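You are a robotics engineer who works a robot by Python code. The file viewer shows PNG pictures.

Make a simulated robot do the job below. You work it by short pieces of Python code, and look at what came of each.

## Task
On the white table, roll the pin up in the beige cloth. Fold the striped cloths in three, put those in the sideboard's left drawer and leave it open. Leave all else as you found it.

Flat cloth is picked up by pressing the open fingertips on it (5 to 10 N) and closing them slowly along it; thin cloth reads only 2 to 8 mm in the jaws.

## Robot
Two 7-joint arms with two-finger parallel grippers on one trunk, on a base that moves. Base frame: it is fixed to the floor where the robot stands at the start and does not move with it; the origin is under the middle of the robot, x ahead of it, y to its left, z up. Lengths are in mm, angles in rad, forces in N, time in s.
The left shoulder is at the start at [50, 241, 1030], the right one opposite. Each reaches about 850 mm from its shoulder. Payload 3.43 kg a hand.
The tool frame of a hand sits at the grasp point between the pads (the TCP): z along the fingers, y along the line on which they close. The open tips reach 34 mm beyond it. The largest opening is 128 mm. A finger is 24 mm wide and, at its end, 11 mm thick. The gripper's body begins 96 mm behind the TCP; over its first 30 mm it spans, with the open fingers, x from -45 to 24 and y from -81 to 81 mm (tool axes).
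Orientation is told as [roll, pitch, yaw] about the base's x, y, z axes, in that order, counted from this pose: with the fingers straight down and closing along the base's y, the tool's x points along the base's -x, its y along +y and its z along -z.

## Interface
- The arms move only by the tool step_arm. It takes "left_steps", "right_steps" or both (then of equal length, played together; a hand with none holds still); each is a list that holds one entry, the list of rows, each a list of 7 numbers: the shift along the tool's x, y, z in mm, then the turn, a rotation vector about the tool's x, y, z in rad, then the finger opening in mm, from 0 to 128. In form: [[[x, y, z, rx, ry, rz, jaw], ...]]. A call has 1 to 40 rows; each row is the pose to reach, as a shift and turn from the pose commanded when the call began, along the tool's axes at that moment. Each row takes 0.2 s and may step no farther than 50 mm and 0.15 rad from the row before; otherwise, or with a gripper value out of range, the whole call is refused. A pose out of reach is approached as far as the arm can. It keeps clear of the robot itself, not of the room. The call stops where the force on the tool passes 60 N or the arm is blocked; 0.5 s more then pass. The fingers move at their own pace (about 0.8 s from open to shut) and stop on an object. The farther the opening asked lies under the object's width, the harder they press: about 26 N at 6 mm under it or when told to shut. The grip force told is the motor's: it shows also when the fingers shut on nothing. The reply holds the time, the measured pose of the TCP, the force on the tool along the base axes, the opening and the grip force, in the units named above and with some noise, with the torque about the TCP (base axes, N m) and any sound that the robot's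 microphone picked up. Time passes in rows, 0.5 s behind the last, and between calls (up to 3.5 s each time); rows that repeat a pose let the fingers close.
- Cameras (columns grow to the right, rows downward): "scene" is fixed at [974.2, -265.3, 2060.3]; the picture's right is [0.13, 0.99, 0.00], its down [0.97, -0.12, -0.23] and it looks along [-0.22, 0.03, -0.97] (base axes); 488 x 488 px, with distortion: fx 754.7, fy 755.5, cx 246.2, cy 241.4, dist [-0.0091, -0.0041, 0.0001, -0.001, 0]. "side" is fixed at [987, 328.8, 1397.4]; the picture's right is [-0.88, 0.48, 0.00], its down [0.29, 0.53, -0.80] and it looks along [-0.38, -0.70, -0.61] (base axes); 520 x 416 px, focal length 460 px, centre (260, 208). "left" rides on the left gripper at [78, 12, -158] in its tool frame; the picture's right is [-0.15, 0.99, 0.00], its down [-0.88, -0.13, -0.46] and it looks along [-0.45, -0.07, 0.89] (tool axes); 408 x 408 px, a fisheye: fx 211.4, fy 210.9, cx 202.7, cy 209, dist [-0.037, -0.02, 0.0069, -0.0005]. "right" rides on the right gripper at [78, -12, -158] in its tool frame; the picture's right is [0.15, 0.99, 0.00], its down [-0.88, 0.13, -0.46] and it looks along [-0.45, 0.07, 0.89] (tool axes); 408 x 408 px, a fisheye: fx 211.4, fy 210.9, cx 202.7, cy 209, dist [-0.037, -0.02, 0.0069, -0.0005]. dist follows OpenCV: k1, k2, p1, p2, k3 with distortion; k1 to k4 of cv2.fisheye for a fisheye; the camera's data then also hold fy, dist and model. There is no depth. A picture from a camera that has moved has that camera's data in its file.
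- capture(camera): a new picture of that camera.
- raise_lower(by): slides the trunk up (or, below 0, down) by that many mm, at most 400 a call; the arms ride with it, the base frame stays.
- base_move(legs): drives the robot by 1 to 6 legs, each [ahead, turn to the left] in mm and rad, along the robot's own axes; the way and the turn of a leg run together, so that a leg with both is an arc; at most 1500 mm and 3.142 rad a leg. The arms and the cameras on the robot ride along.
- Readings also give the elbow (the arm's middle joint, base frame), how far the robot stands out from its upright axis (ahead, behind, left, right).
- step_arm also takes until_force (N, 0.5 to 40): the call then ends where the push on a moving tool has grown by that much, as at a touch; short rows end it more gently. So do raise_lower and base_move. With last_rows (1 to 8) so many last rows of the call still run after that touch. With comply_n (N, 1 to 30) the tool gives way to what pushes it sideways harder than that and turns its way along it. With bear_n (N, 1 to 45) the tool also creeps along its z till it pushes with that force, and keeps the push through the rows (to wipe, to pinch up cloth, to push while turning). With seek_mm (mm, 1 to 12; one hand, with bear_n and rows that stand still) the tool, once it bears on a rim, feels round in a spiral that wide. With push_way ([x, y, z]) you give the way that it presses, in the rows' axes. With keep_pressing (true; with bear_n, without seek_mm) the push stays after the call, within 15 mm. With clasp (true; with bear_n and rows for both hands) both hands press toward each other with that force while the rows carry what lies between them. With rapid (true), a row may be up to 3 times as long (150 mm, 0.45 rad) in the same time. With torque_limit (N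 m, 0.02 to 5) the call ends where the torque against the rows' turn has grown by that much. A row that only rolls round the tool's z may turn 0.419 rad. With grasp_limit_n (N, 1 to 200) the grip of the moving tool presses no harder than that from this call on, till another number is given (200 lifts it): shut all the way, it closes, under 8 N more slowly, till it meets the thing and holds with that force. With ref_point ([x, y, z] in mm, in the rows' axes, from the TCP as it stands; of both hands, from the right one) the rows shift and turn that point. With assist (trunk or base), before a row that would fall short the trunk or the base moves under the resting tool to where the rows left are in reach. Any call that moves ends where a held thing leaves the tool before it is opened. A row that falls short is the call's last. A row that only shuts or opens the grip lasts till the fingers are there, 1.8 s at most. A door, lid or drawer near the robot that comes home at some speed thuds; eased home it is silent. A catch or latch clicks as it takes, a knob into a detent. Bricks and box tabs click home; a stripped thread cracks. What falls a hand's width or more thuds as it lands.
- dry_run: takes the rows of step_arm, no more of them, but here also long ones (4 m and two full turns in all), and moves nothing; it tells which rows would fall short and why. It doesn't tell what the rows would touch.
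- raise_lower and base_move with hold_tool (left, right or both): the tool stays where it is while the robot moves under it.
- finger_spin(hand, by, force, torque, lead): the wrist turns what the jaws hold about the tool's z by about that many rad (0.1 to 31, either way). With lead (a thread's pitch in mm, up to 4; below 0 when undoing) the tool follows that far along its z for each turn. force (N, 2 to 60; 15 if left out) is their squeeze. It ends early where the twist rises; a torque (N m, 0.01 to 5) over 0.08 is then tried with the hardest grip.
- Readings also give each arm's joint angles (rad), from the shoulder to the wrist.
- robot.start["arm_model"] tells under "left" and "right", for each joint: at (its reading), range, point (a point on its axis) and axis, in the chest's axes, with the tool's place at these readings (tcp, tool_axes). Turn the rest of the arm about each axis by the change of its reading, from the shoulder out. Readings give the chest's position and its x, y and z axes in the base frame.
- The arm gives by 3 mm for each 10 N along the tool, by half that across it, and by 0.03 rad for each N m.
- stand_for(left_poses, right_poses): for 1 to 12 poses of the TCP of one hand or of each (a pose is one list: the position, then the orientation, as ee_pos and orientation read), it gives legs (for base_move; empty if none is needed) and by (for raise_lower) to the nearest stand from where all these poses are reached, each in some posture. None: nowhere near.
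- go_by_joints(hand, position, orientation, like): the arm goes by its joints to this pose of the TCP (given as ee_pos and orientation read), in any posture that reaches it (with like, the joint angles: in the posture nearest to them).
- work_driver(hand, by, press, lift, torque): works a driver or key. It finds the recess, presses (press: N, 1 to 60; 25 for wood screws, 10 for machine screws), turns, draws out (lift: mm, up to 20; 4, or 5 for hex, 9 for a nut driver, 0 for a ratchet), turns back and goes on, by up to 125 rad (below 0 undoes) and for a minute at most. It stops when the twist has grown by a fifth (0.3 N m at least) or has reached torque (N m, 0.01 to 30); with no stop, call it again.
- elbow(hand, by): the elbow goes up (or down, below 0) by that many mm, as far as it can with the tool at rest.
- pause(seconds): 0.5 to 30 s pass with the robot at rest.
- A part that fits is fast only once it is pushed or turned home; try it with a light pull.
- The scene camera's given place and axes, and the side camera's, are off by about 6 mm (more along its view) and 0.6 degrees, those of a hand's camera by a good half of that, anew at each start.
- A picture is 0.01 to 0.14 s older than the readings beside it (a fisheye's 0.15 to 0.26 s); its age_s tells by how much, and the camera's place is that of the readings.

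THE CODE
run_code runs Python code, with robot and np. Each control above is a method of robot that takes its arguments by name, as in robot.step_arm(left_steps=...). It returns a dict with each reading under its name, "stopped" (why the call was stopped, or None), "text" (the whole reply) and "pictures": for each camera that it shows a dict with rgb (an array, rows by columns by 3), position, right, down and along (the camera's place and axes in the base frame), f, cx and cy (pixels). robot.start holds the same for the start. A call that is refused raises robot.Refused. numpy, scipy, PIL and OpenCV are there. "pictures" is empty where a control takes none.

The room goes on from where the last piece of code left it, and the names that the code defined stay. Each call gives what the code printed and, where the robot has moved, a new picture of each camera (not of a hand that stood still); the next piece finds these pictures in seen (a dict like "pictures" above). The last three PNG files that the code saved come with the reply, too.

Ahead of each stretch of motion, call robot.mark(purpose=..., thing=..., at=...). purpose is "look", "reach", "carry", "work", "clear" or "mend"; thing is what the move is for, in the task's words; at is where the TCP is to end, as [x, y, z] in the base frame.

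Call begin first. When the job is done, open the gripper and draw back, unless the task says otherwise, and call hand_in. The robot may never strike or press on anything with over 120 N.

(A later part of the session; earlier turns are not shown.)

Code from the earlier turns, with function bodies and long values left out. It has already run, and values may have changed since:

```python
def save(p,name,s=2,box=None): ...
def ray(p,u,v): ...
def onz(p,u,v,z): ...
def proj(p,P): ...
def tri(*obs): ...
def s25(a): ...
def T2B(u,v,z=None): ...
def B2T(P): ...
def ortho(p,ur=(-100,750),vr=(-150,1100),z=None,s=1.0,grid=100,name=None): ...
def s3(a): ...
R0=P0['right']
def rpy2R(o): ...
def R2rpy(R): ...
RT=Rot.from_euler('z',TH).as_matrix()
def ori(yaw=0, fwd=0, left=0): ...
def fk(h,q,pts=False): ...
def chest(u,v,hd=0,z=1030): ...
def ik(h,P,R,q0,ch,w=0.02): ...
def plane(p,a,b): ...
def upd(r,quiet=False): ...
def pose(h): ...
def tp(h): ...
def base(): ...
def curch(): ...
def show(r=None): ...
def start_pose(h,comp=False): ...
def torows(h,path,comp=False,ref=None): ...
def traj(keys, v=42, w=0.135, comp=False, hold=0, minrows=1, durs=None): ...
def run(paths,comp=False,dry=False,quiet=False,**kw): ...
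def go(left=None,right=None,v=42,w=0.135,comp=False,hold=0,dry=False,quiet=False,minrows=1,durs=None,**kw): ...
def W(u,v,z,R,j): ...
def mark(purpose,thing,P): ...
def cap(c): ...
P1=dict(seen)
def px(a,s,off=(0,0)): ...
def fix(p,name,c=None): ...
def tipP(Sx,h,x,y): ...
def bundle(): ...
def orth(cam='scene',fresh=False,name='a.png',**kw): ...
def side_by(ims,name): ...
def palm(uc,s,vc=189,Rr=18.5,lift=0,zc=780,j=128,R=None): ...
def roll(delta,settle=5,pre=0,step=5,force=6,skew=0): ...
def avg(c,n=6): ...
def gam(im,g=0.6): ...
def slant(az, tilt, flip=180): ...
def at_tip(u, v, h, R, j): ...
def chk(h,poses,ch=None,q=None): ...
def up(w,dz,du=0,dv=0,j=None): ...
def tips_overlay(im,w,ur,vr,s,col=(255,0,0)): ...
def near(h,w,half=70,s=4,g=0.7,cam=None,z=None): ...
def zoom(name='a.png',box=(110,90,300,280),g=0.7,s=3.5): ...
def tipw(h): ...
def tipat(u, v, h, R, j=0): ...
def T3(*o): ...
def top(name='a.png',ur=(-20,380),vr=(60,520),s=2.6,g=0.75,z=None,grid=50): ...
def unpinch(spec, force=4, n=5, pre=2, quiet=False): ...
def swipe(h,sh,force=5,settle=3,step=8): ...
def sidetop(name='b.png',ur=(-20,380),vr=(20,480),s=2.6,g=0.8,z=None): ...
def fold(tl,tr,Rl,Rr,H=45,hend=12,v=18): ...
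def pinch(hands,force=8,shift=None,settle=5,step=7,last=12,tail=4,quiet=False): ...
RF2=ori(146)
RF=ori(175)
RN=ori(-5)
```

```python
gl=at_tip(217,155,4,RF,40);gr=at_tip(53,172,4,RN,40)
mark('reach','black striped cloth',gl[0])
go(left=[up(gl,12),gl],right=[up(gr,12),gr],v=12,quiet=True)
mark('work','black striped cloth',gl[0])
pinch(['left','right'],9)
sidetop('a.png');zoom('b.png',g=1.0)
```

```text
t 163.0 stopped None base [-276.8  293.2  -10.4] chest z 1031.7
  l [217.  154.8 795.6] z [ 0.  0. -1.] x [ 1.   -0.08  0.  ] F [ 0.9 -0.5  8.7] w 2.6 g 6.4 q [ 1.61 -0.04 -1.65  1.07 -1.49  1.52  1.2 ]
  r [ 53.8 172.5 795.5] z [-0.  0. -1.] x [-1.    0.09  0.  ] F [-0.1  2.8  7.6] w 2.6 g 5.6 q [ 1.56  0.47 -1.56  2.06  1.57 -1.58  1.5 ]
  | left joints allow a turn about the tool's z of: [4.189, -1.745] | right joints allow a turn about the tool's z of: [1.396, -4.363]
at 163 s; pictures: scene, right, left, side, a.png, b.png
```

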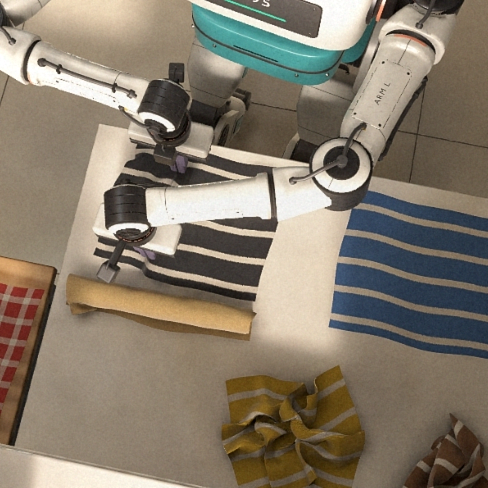

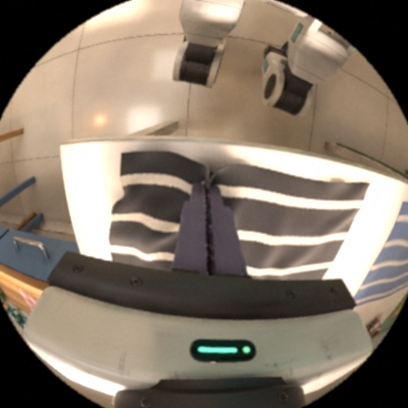

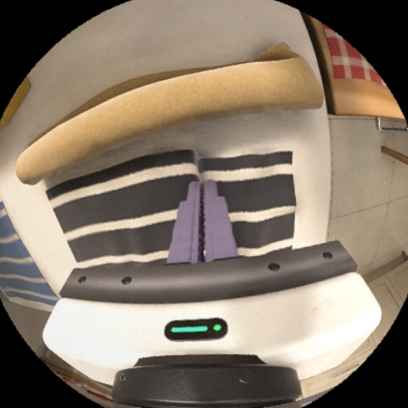

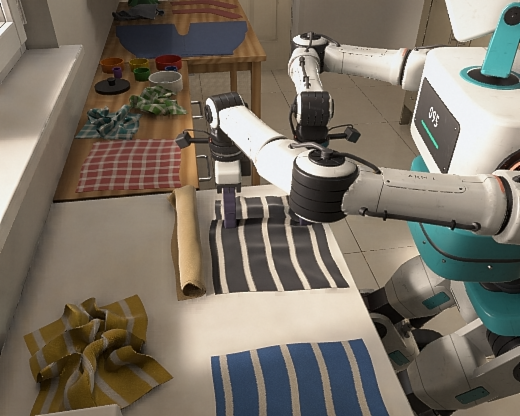

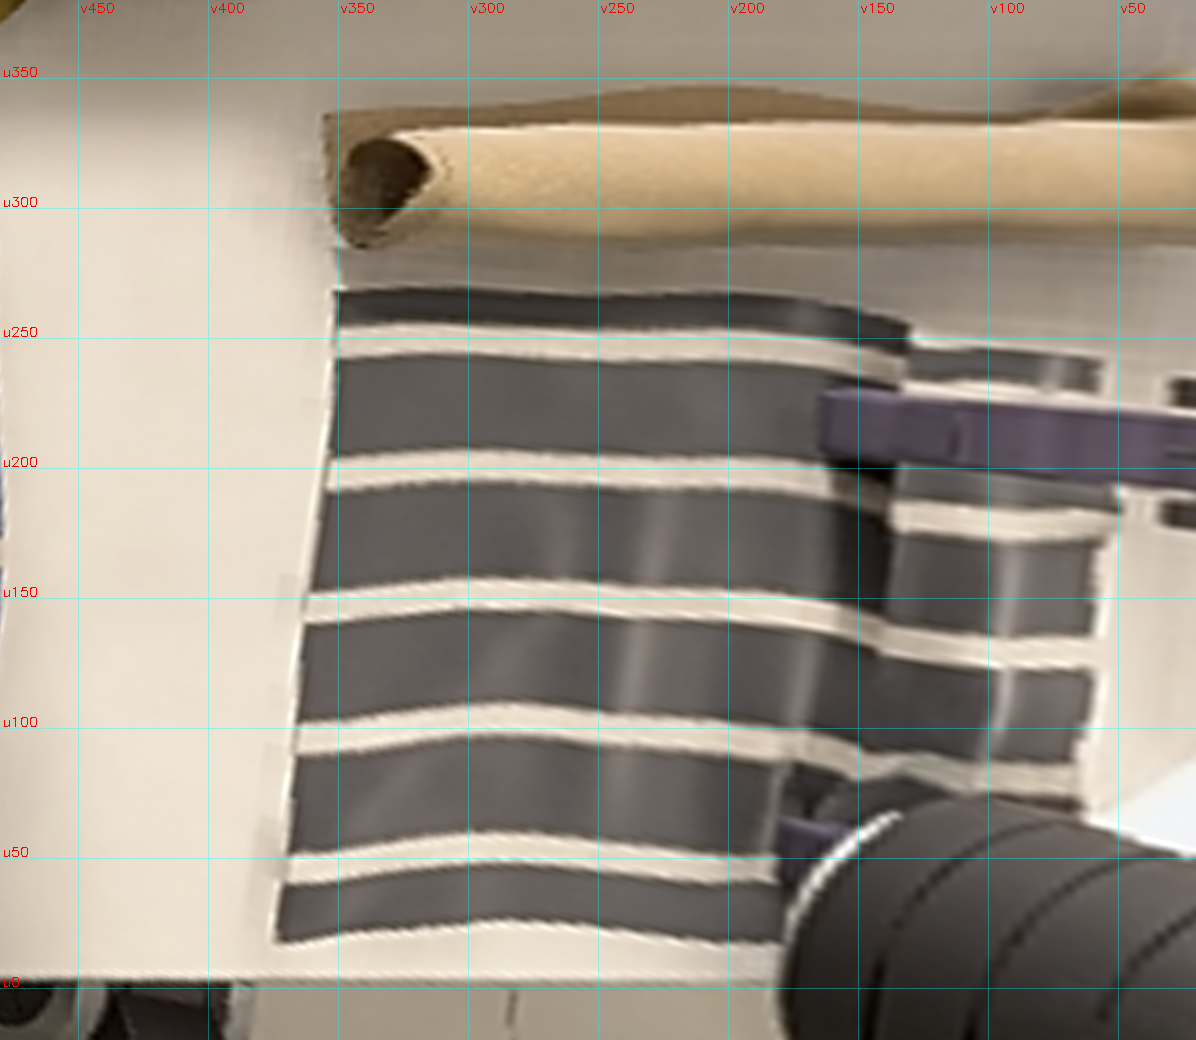

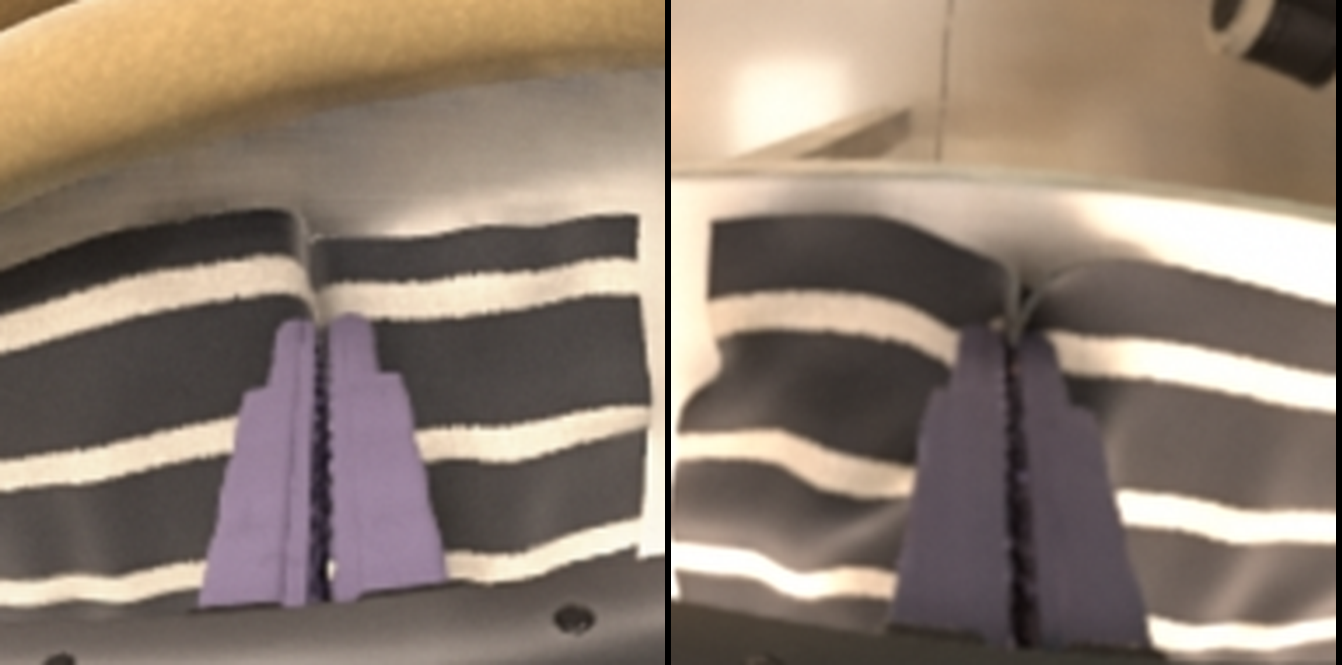

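```python
mark('work','black striped cloth',tipat(222,334,14,RF)[0])
fold((221,332),(54,350),RF,RN,H=62,hend=16,v=20)
sidetop('a.png');zoom('b.png',g=1.0,box=(70,90,350,290),s=2.4);top('c.png',vr=(120,480));
```

```text
t 166.0 stopped None base [-276.8  293.1  -10.4] chest z 1028.7
  l [221.  332.4 807.4] z [-0.  0. -1.] x [ 1.   -0.09 -0.  ] F [-1.1 -0.8  0.7] w 2.2 g 6.6 q [ 1.65  0.53 -1.63  1.62 -1.5   1.55  1.18]
  r [ 52.8 350.2 808.9] z [ 0. -0. -1.] x [-1.    0.09 -0.  ] F [ 2.5 -0.4  1.5] w 2.2 g 4.1 q [ 1.63 -0.12 -1.57  1.66  1.62 -1.57  1.68]
  | left joints allow a turn about the tool's z of: [4.189, -1.745] | right joints allow a turn about the tool's z of: [1.396, -4.538]
at 166 s; pictures: scene, right, left, side, a.png, b.png, c.png
```

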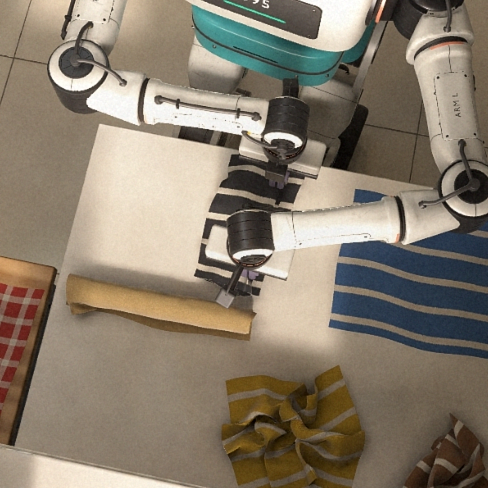

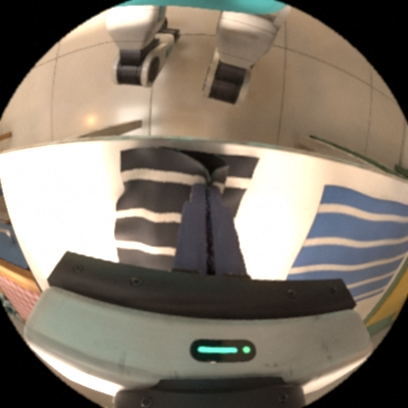

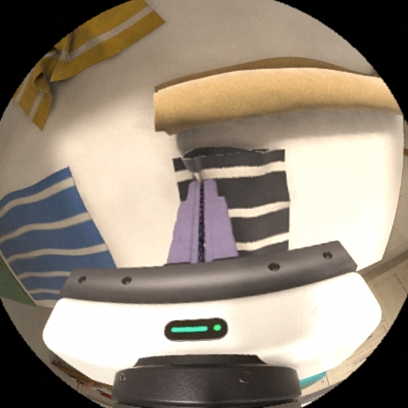

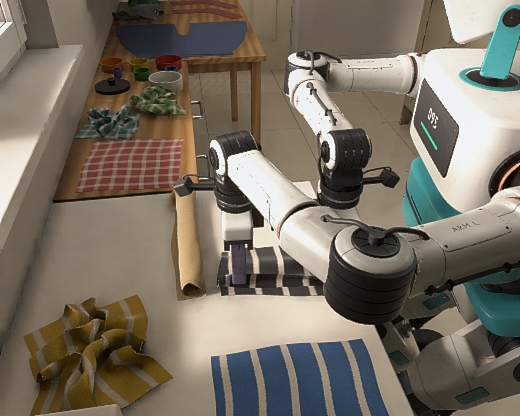

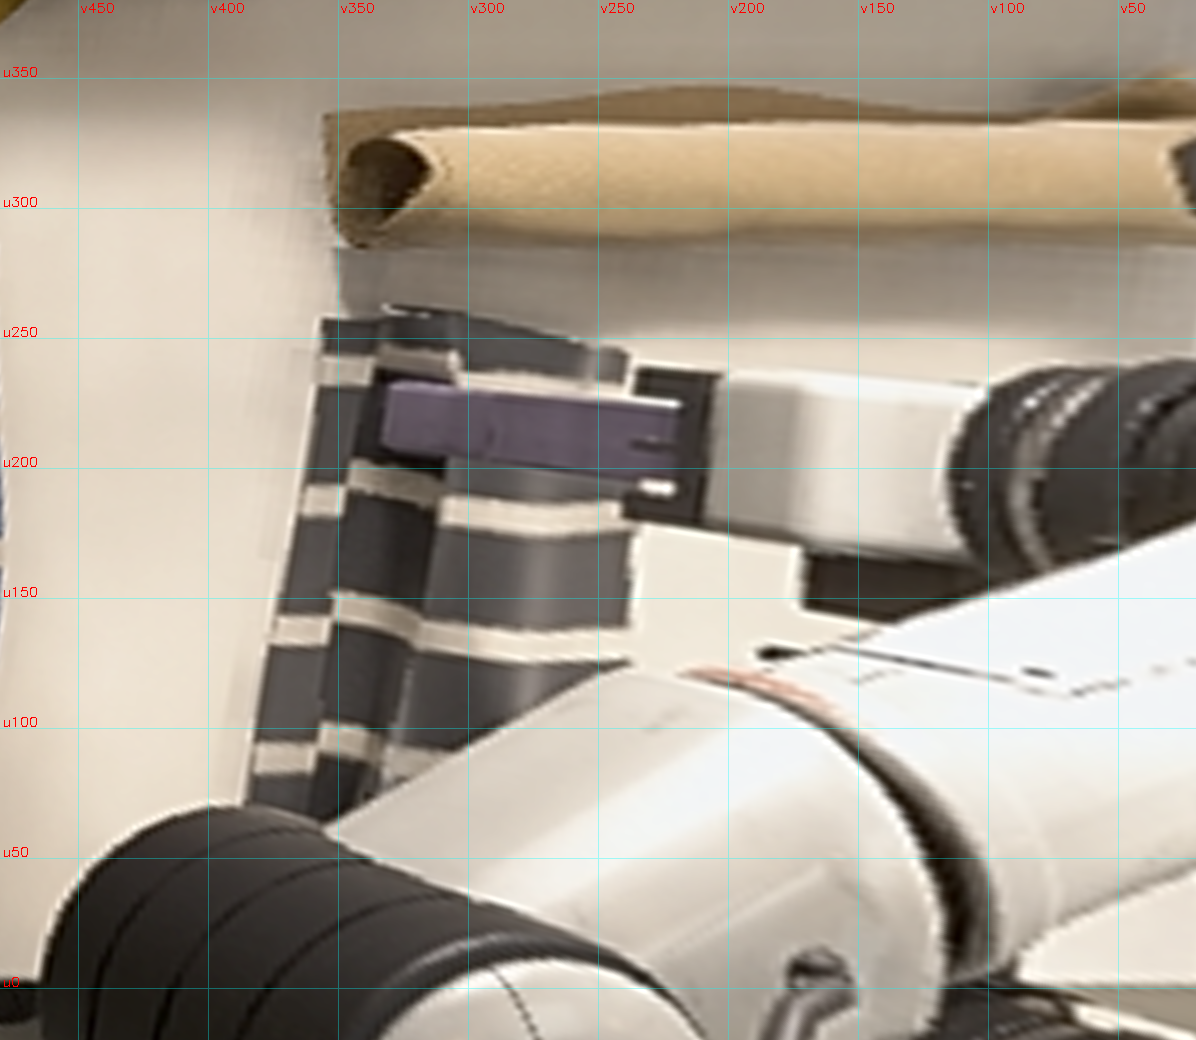

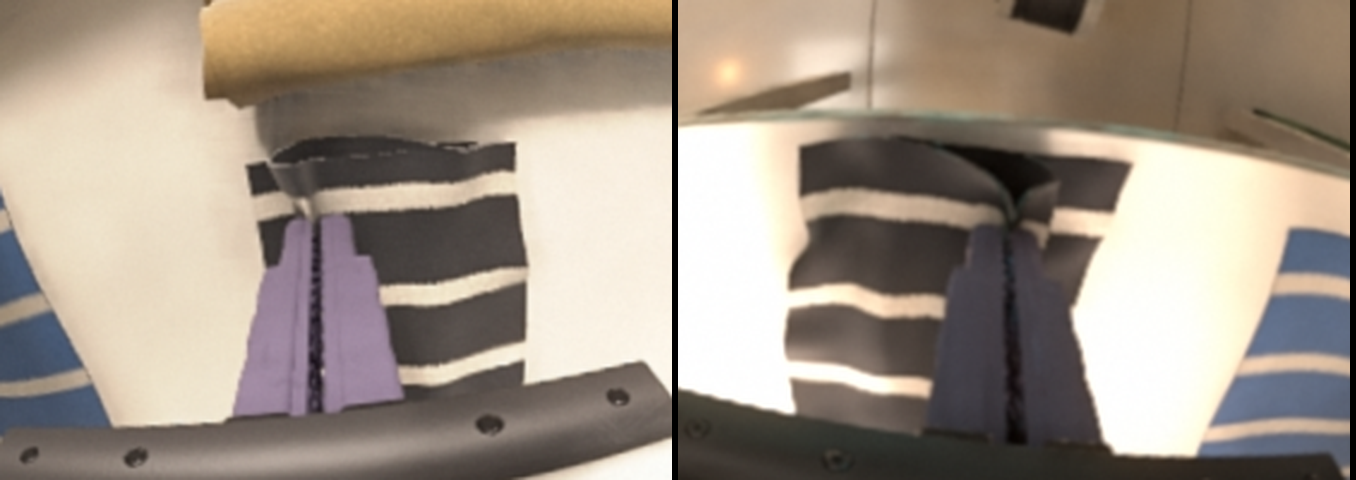

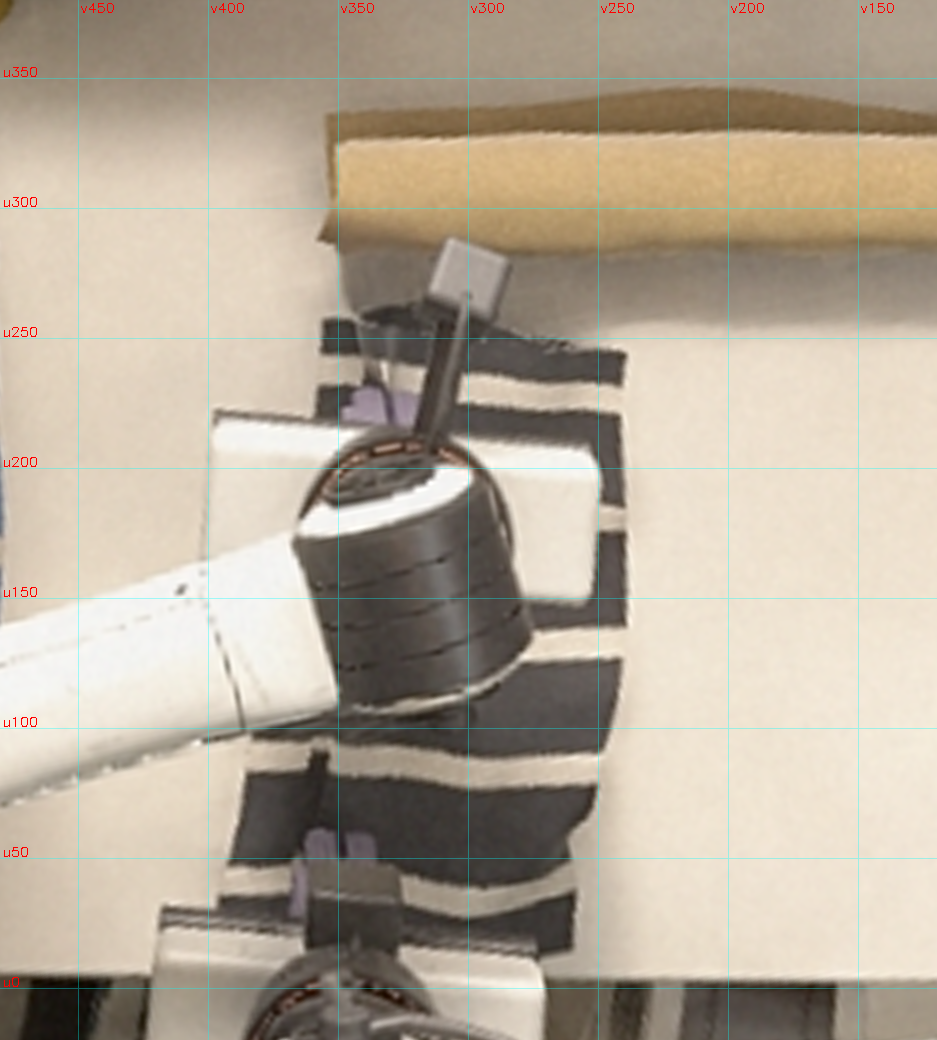

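```python
RF=ori(170);RN=ori(-10)
go(left=[tipat(217,343,27,RF),tipat(215,348,10,RF)],right=[tipat(49,372,29,RN),tipat(47,381,10,RN)],v=12)
zoom('b.png',g=1.0,box=(70,90,350,290),s=2.4);top('c.png',vr=(120,480));
```

```text
t 167.7 stopped None base [-276.8  293.1  -10.4] chest z 1028.7
  l [215.  348.2 804.9] z [ 0. -0. -1.] x [ 0.98 -0.18  0.  ] F [-1. -0.  2.] w 2.2 g 6.2 q [ 1.64  0.59 -1.63  1.69 -1.51  1.54  1.1 ]
  r [ 47.6 380.9 804.9] z [ 0. -0. -1.] x [-0.99  0.17 -0.  ] F [3.1 0.2 0.4] w 2.2 g 4.7 q [ 1.62 -0.22 -1.57  1.58  1.61 -1.56  1.78]
  | left joints allow a turn about the tool's z of: [4.014, -1.92] | right joints allow a turn about the tool's z of: [1.222, -4.712]
at 168 s; pictures: scene, right, left, side, b.png, c.png
```

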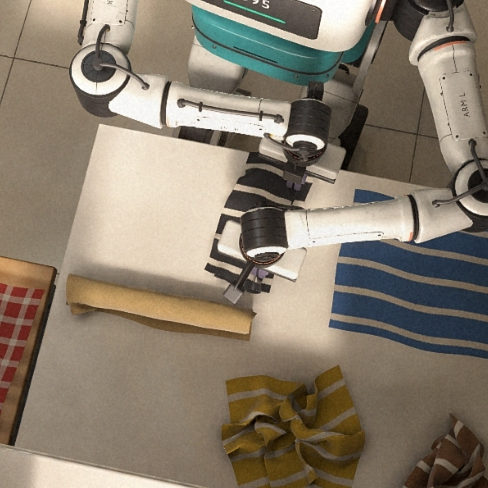

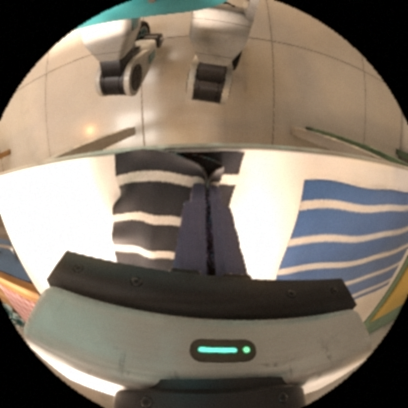

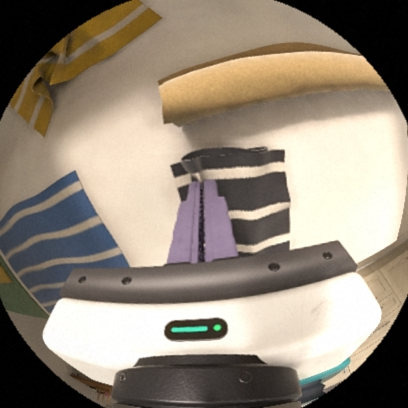

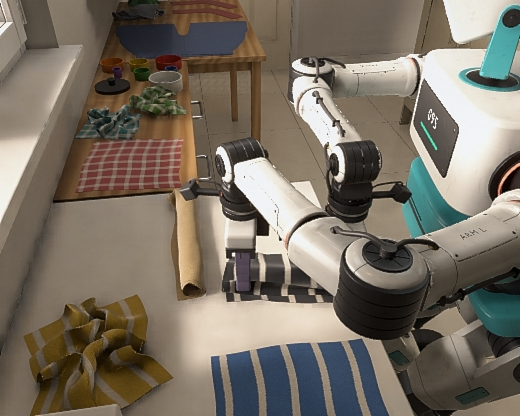

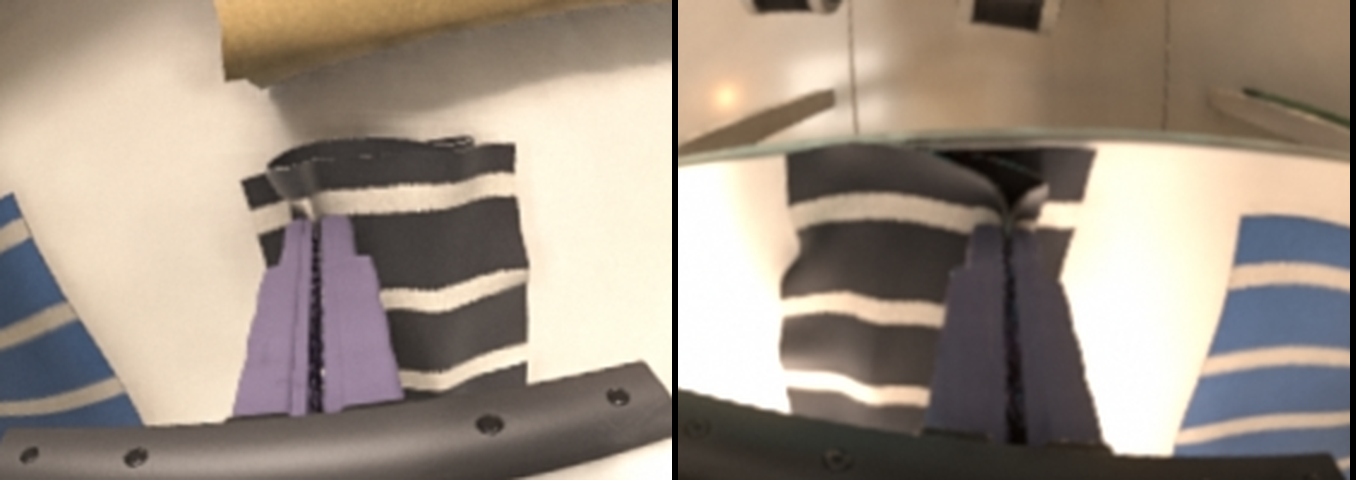

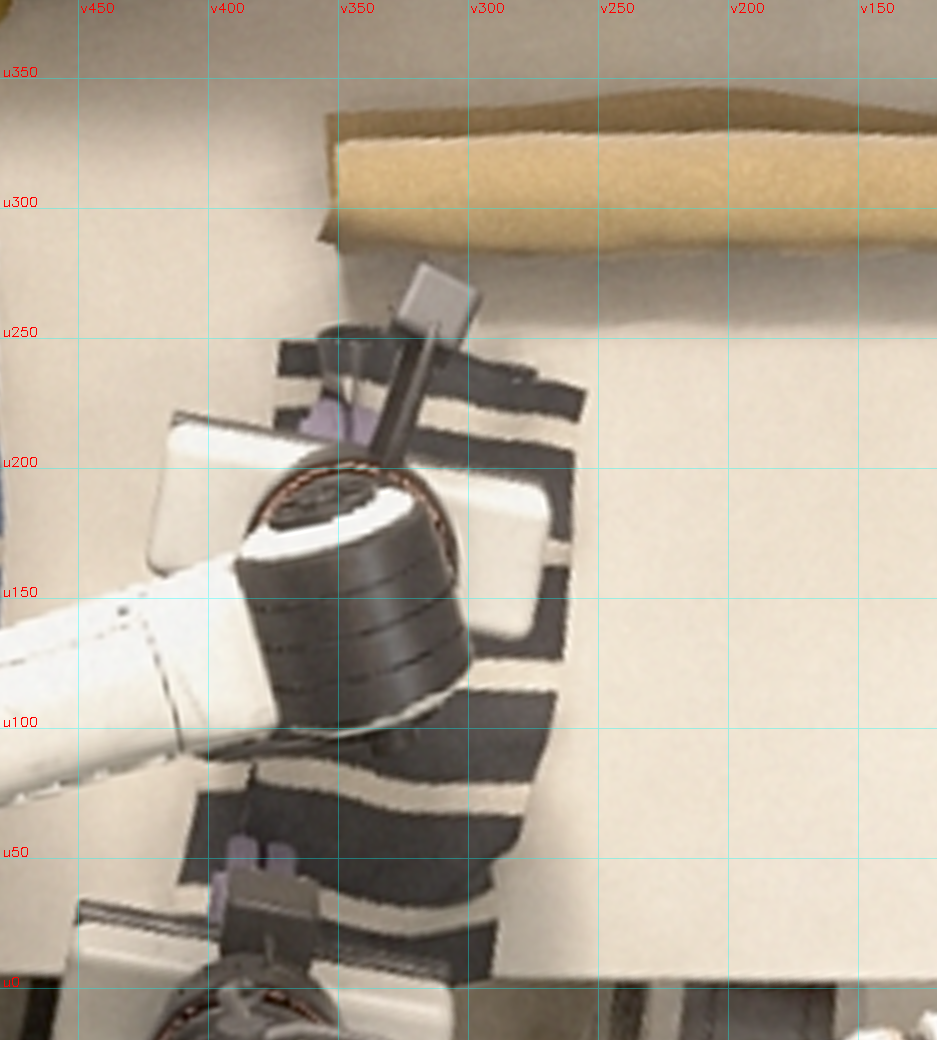

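```python
def arc(tl,tr,dirv,pts,Rl,Rr,v=22,**kw):
    # pts: (distance short of the final slit place, height)
    f=lambda t,R:[tipat(t[0]-dirv[0]*x,t[1]-dirv[1]*x,h,R) for x,h in pts]
    return go(left=f(tl,Rl),right=f(tr,Rr),v=v,**kw)
dv=np.array([0.19,0.98])
mark('mend','black striped cloth',tipat(215,360,9,RF)[0])
arc((215,360),(46,394),dv,[(28,40),(62,84)],RF,RN,quiet=True)
top('a.png',vr=(120,480))
arc((215,360),(46,394),dv,[(49,77),(33,62),(17,42),(5,22),(0,9)],RF,RN,v=16)
zoom('b.png',g=1.0,box=(70,90,350,290),s=2.4);top('c.png',vr=(120,480));
```

```text
t 171.4 stopped None base [-276.8  293.1  -10.4] chest z 1029.2
  l [215.5 358.7 807.6] z [ 0.01  0.   -1.  ] x [ 0.98 -0.18  0.01] F [ 0.6 -1.7  7.7] w 2.6 g 7.2 q [ 1.66  0.62 -1.65  1.71 -1.51  1.54  1.09]
  r [ 46.9 393.3 804. ] z [ 0.   -0.01 -1.  ] x [-0.98  0.18 -0.  ] F [ 1.2 -1.2  4.6] w 2.6 g 4.5 q [ 1.61 -0.26 -1.57  1.53  1.61 -1.57  1.78]
  | left joints allow a turn about the tool's z of: [4.014, -1.92] | right joints allow a turn about the tool's z of: [1.222, -4.712]
at 171 s; pictures: scene, right, left, side, a.png, b.png, c.png
```

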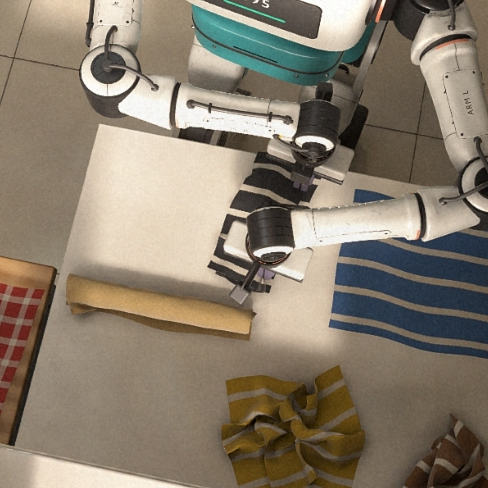

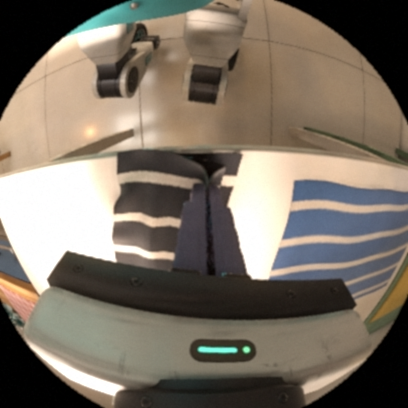

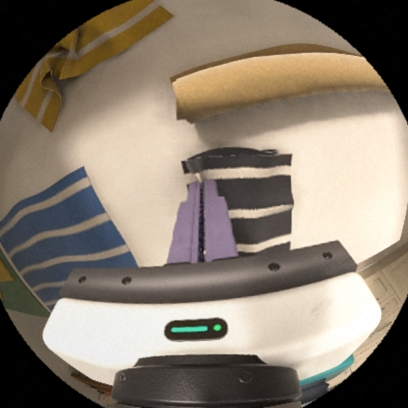

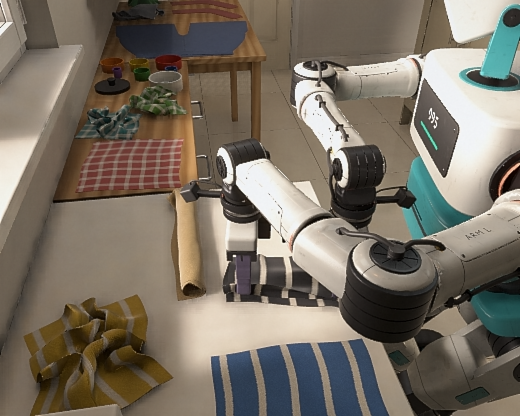

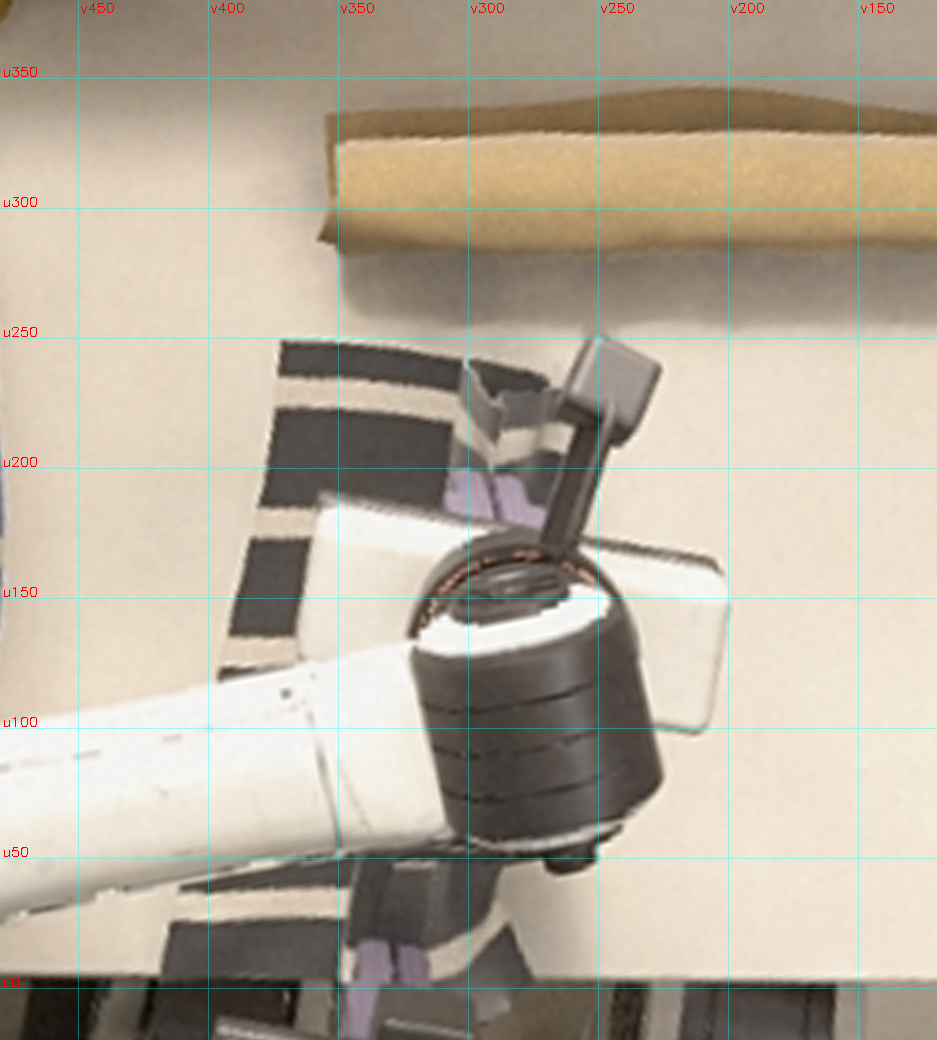

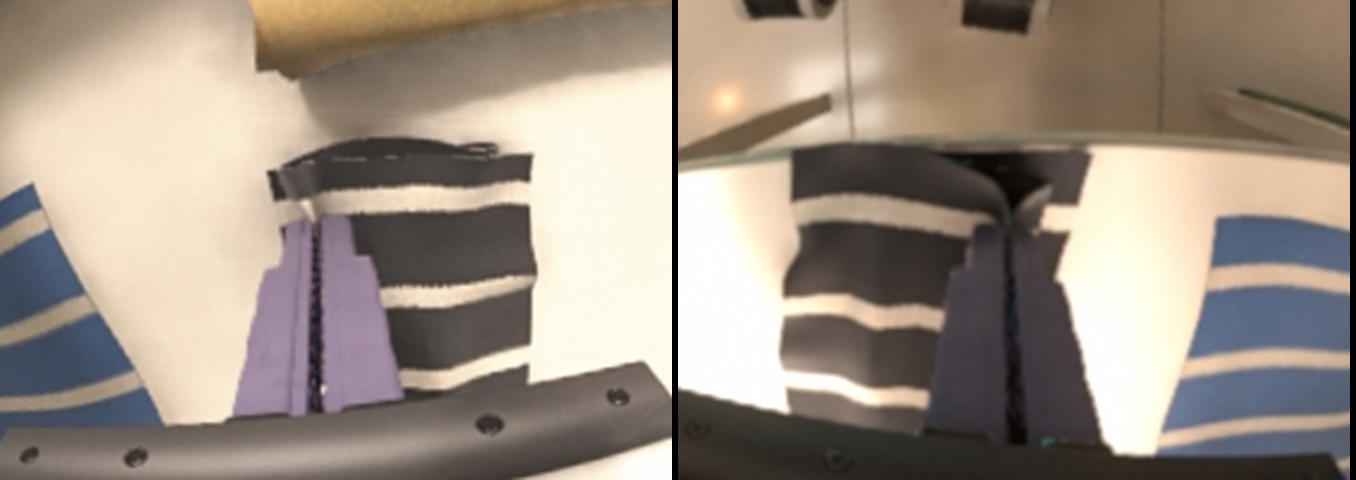

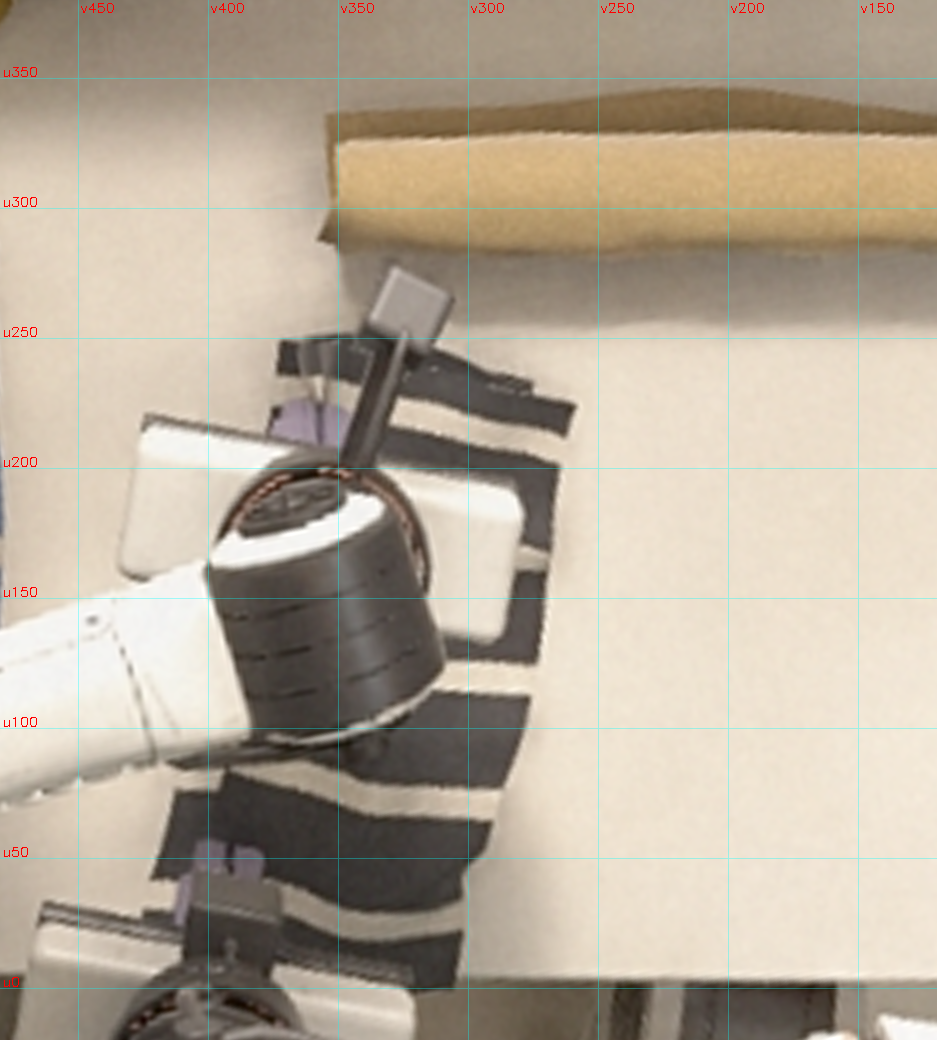

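```python
mark('clear','black striped cloth',tipat(235,400,90,RF)[0])
def rel(du,dvv,h,j): return (du,dvv,h,j)
pl=[(15,-2,11,0),(16,3,12,12),(18,12,13,28),(20,20,20,32),(20,22,55,32)]
go(left=[tipat(215+a,360+b,h+2,RF,j) for a,b,h,j in pl]+[tipat(225,470,110,ori(150),32)],right=[tipat(46+a,394+b,h,RN,j) for a,b,h,j in pl]+[tipat(40,210,110,ori(0),32)],v=38,durs=[3,1.5,1.5,1,1.2,0])
top('c.png',vr=(180,500),ur=(-20,340),s=3);
```

```text
t 173.5 stopped None base [-276.7  293.1  -10.4] chest z 1023.5
  l [235.6 382.8 836.5] z [-0.  0. -1.] x [ 0.99 -0.17 -0.  ] F [ 0.1  0.3 -2.7] w 31.4 g 0.0 q [ 1.71  0.66 -1.61  1.64 -1.45  1.61  0.99]
  r [ 64.  412.  812.5] z [-0.  0. -1.] x [-0.99  0.17  0.  ] F [-0.4  0.9 -0.4] w 31.1 g 0.1 q [ 1.65 -0.32 -1.56  1.4   1.65 -1.57  1.7 ]
  | right hand out of reach, approached as far as the arm can: row 8 (row 8: the arm would meet the robot's body; short by 26.0 mm and 0.0 rad) | left joints allow a turn about the tool's z of: [4.014, -1.92] | right joints allow a turn about the tool's z of: [1.222, -4.712]
at 174 s; pictures: scene, right, left, side, c.png
```

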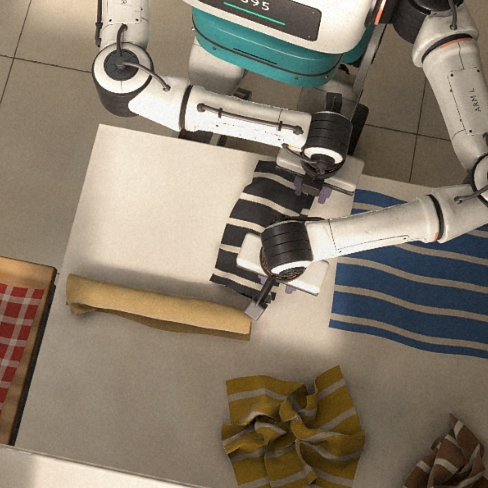

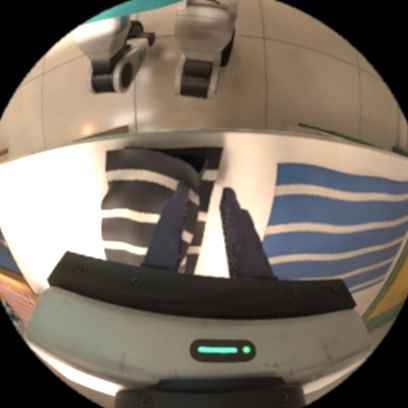

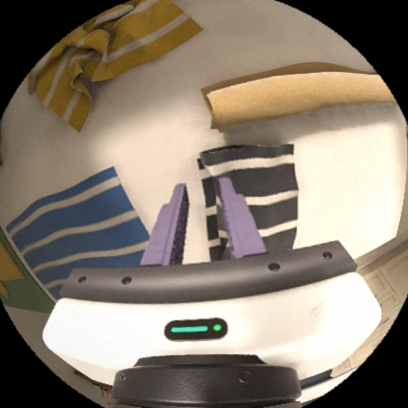

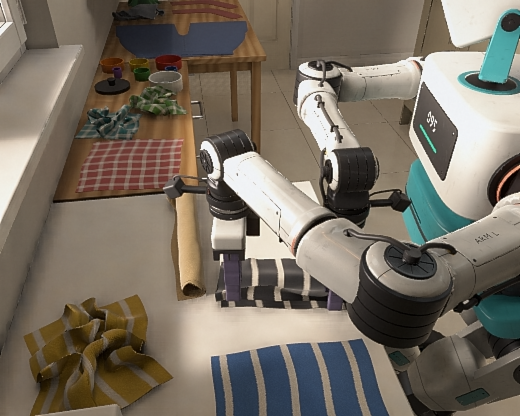

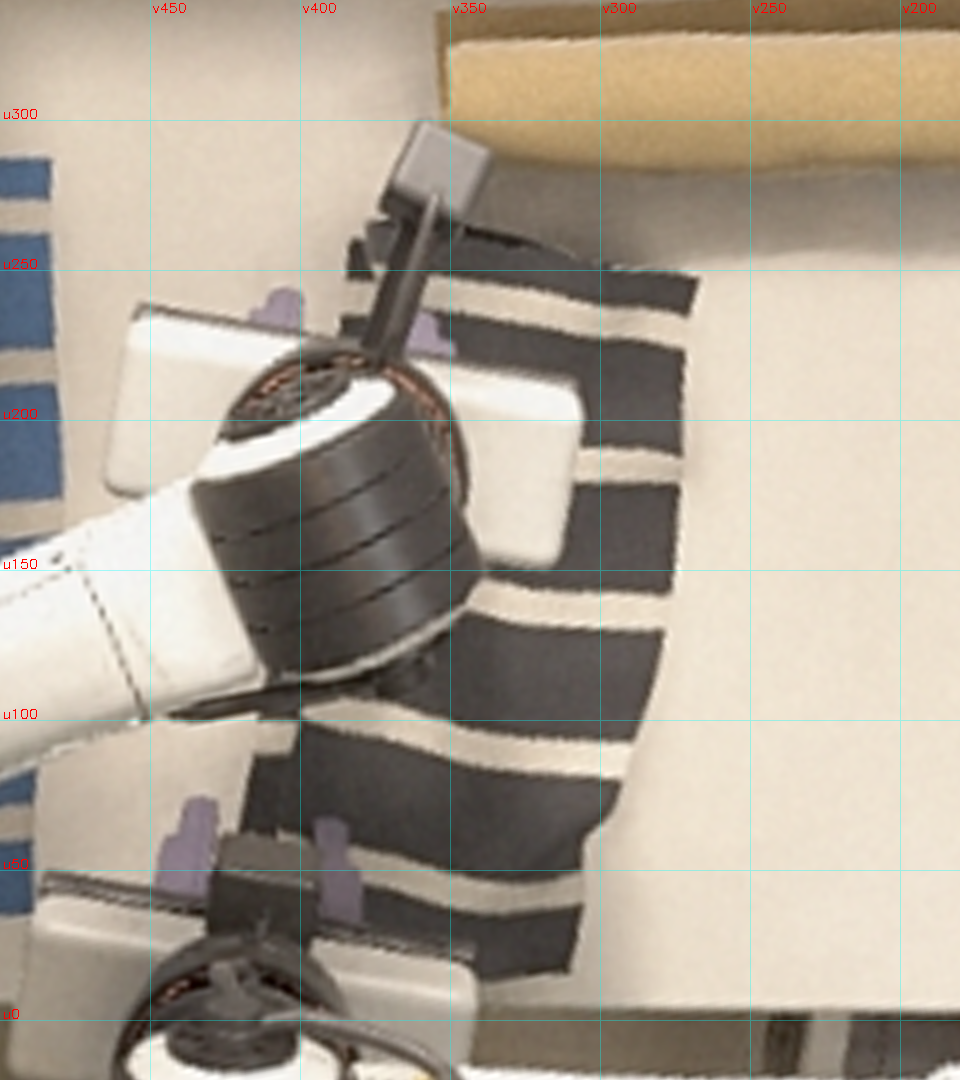

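```python
kl=[tipat(235,390,75,ori(168),34),tipat(200,480,130,ori(110),34)]
kr=[tipat(70,398,45,ori(-10),34),tipat(60,120,130,ori(-60),50)]
go(left=kl,right=kr)
top('c.png',vr=(180,500),ur=(-20,340),s=3);
save(gam(avg('side')['rgb'],0.8),'a.png',6,(200,220,380,330))
```

```text
t 176.4 stopped None base [-276.8  293.1  -10.4] chest z 1023.9
  l [199.1 479.9 923.2] z [ 0.01 -0.   -1.  ] x [ 0.34 -0.94  0.  ] F [ 0.2 -1.1 -0.4] w 34.4 g 0.1 q [ 1.81  0.95 -1.44  1.82 -1.35  1.84 -0.13]
  r [ 60.2 119.1 922.1] z [ 0.    0.01 -1.  ] x [-0.5   0.87  0.01] F [0.6 2.  0.1] w 51.1 g 0.0 q [ 1.81  0.61 -1.38  2.    1.89 -1.77  2.31]
  | left joints allow a turn about the tool's z of: [2.793, -3.142] | right joints allow a turn about the tool's z of: [0.698, -5.236]
at 176 s; pictures: scene, right, left, side, c.png, a.png
```

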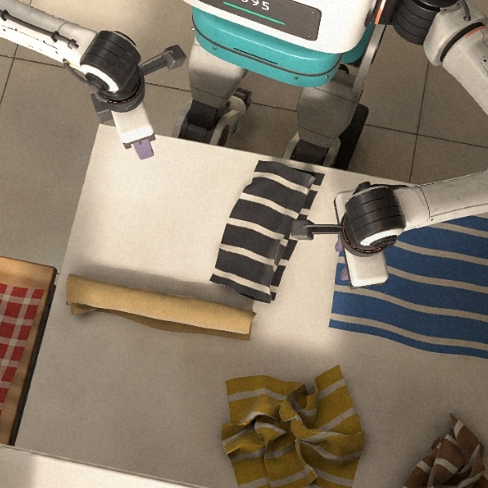

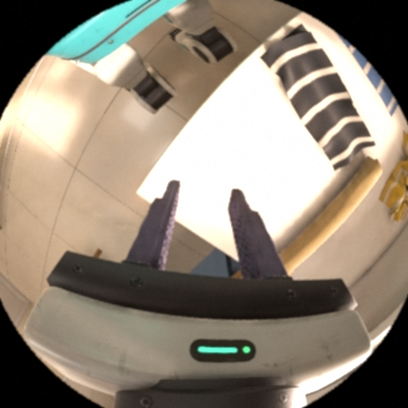

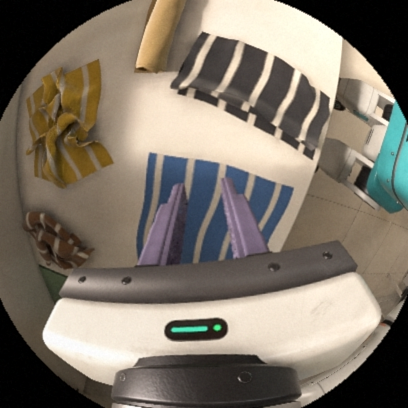

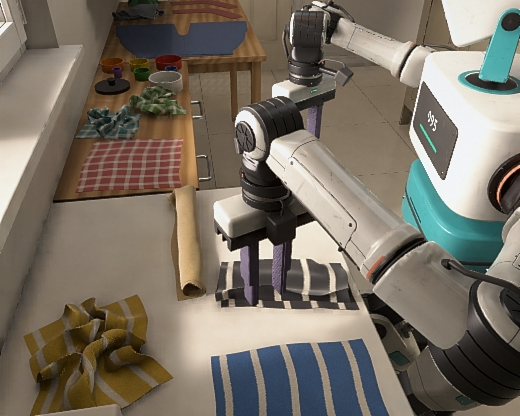

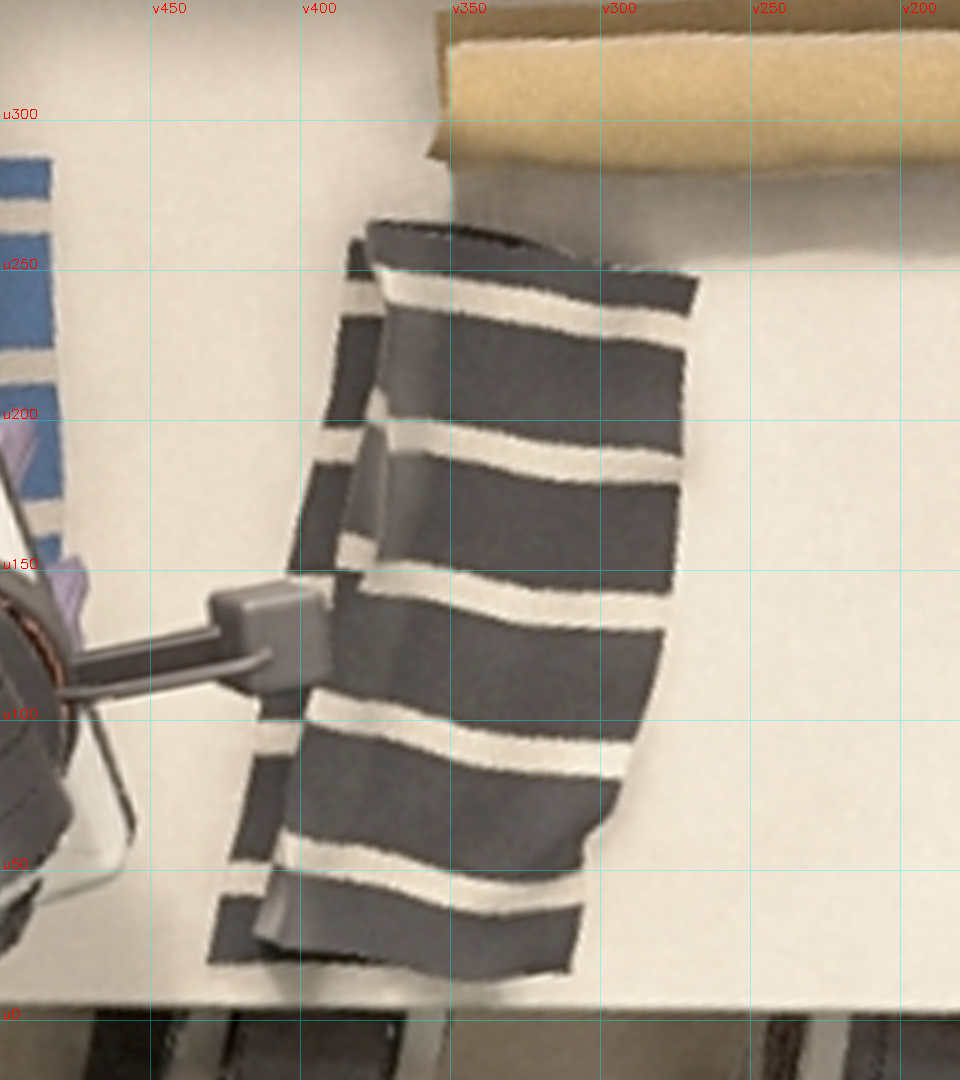

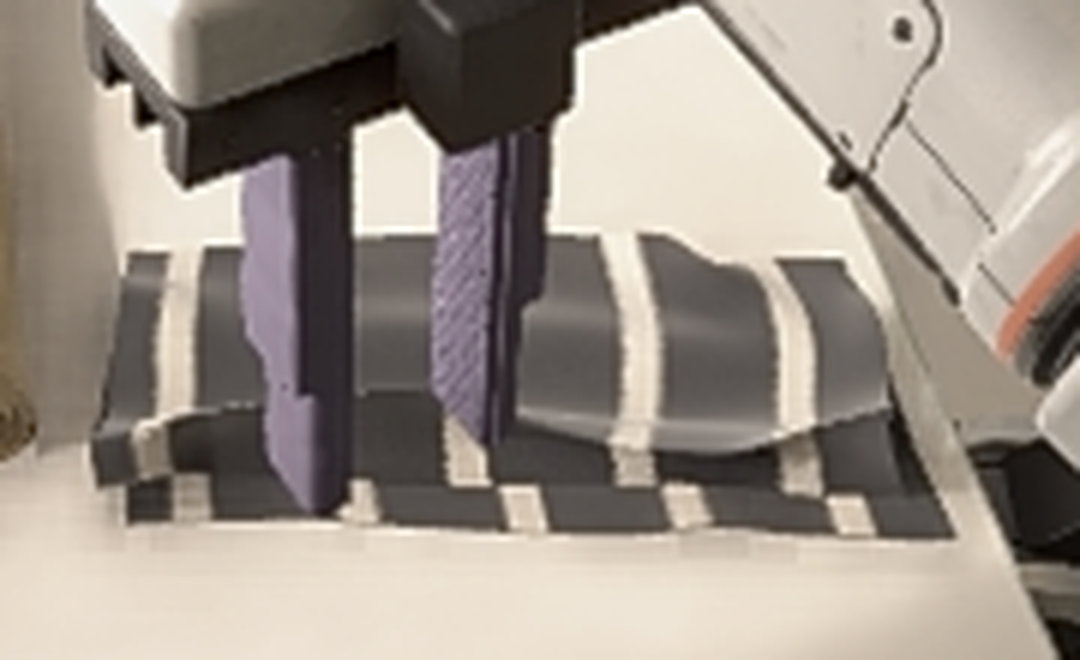

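```python
sdn=avg('side',4);l1=fix(P1['left'],'left');r1=fix(P1['right'],'right');r0=fix(R0,'right')
save(r1,'a.png',8,(100,220,270,290))
save(sdn,'b.png',12,(185,145,225,195))
print('left bend',T3((sdn,*px((487,782),8,(150,80))),(l1,*px((150,611),3.5,(30,60)))))
print('right bend',T3((sdn,*px((452,608),8,(150,80))),(l1,*px((77,634),3.5,(30,60))),(r0,*px((325,522),6,(0,110)))))
print('right foot',T3((l1,*px((90,660),3.5,(30,60))),(r0,*px((313,582),6,(0,110)))))
# points on the drawer front plane
def onu(p,uv,U):
    o,d=ray(p,*uv);ot=B2T(o);dt=RT.T@d;return (ot+dt*(U-ot[0])/dt[0]).round()
for U in(275,285):
    print(U,[onu(r0,px(a,6,(0,110)),U) for a in[(75,532),(220,425),(725,700),(810,735),(640,880)]])
```

```text
left bend (array([ 237., -186.,  664.]), [2.6, 2.6])
right bend (array([ 239., -317.,  659.]), [3.7, 3.3, 0.6])
right foot (array([ 268., -314.,  665.]), [2.6, 2.6])
275 [array([ 275., -451.,  726.]), array([ 275., -456.,  588.]), array([ 275., -102.,  595.]), array([275., -56., 591.]), array([275., -95., 732.])]
285 [array([ 285., -462.,  717.]), array([ 285., -467.,  575.]), array([ 285., -104.,  582.]), array([285., -56., 579.]), array([285., -97., 723.])]
at 176 s; pictures: a.png, b.png
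```

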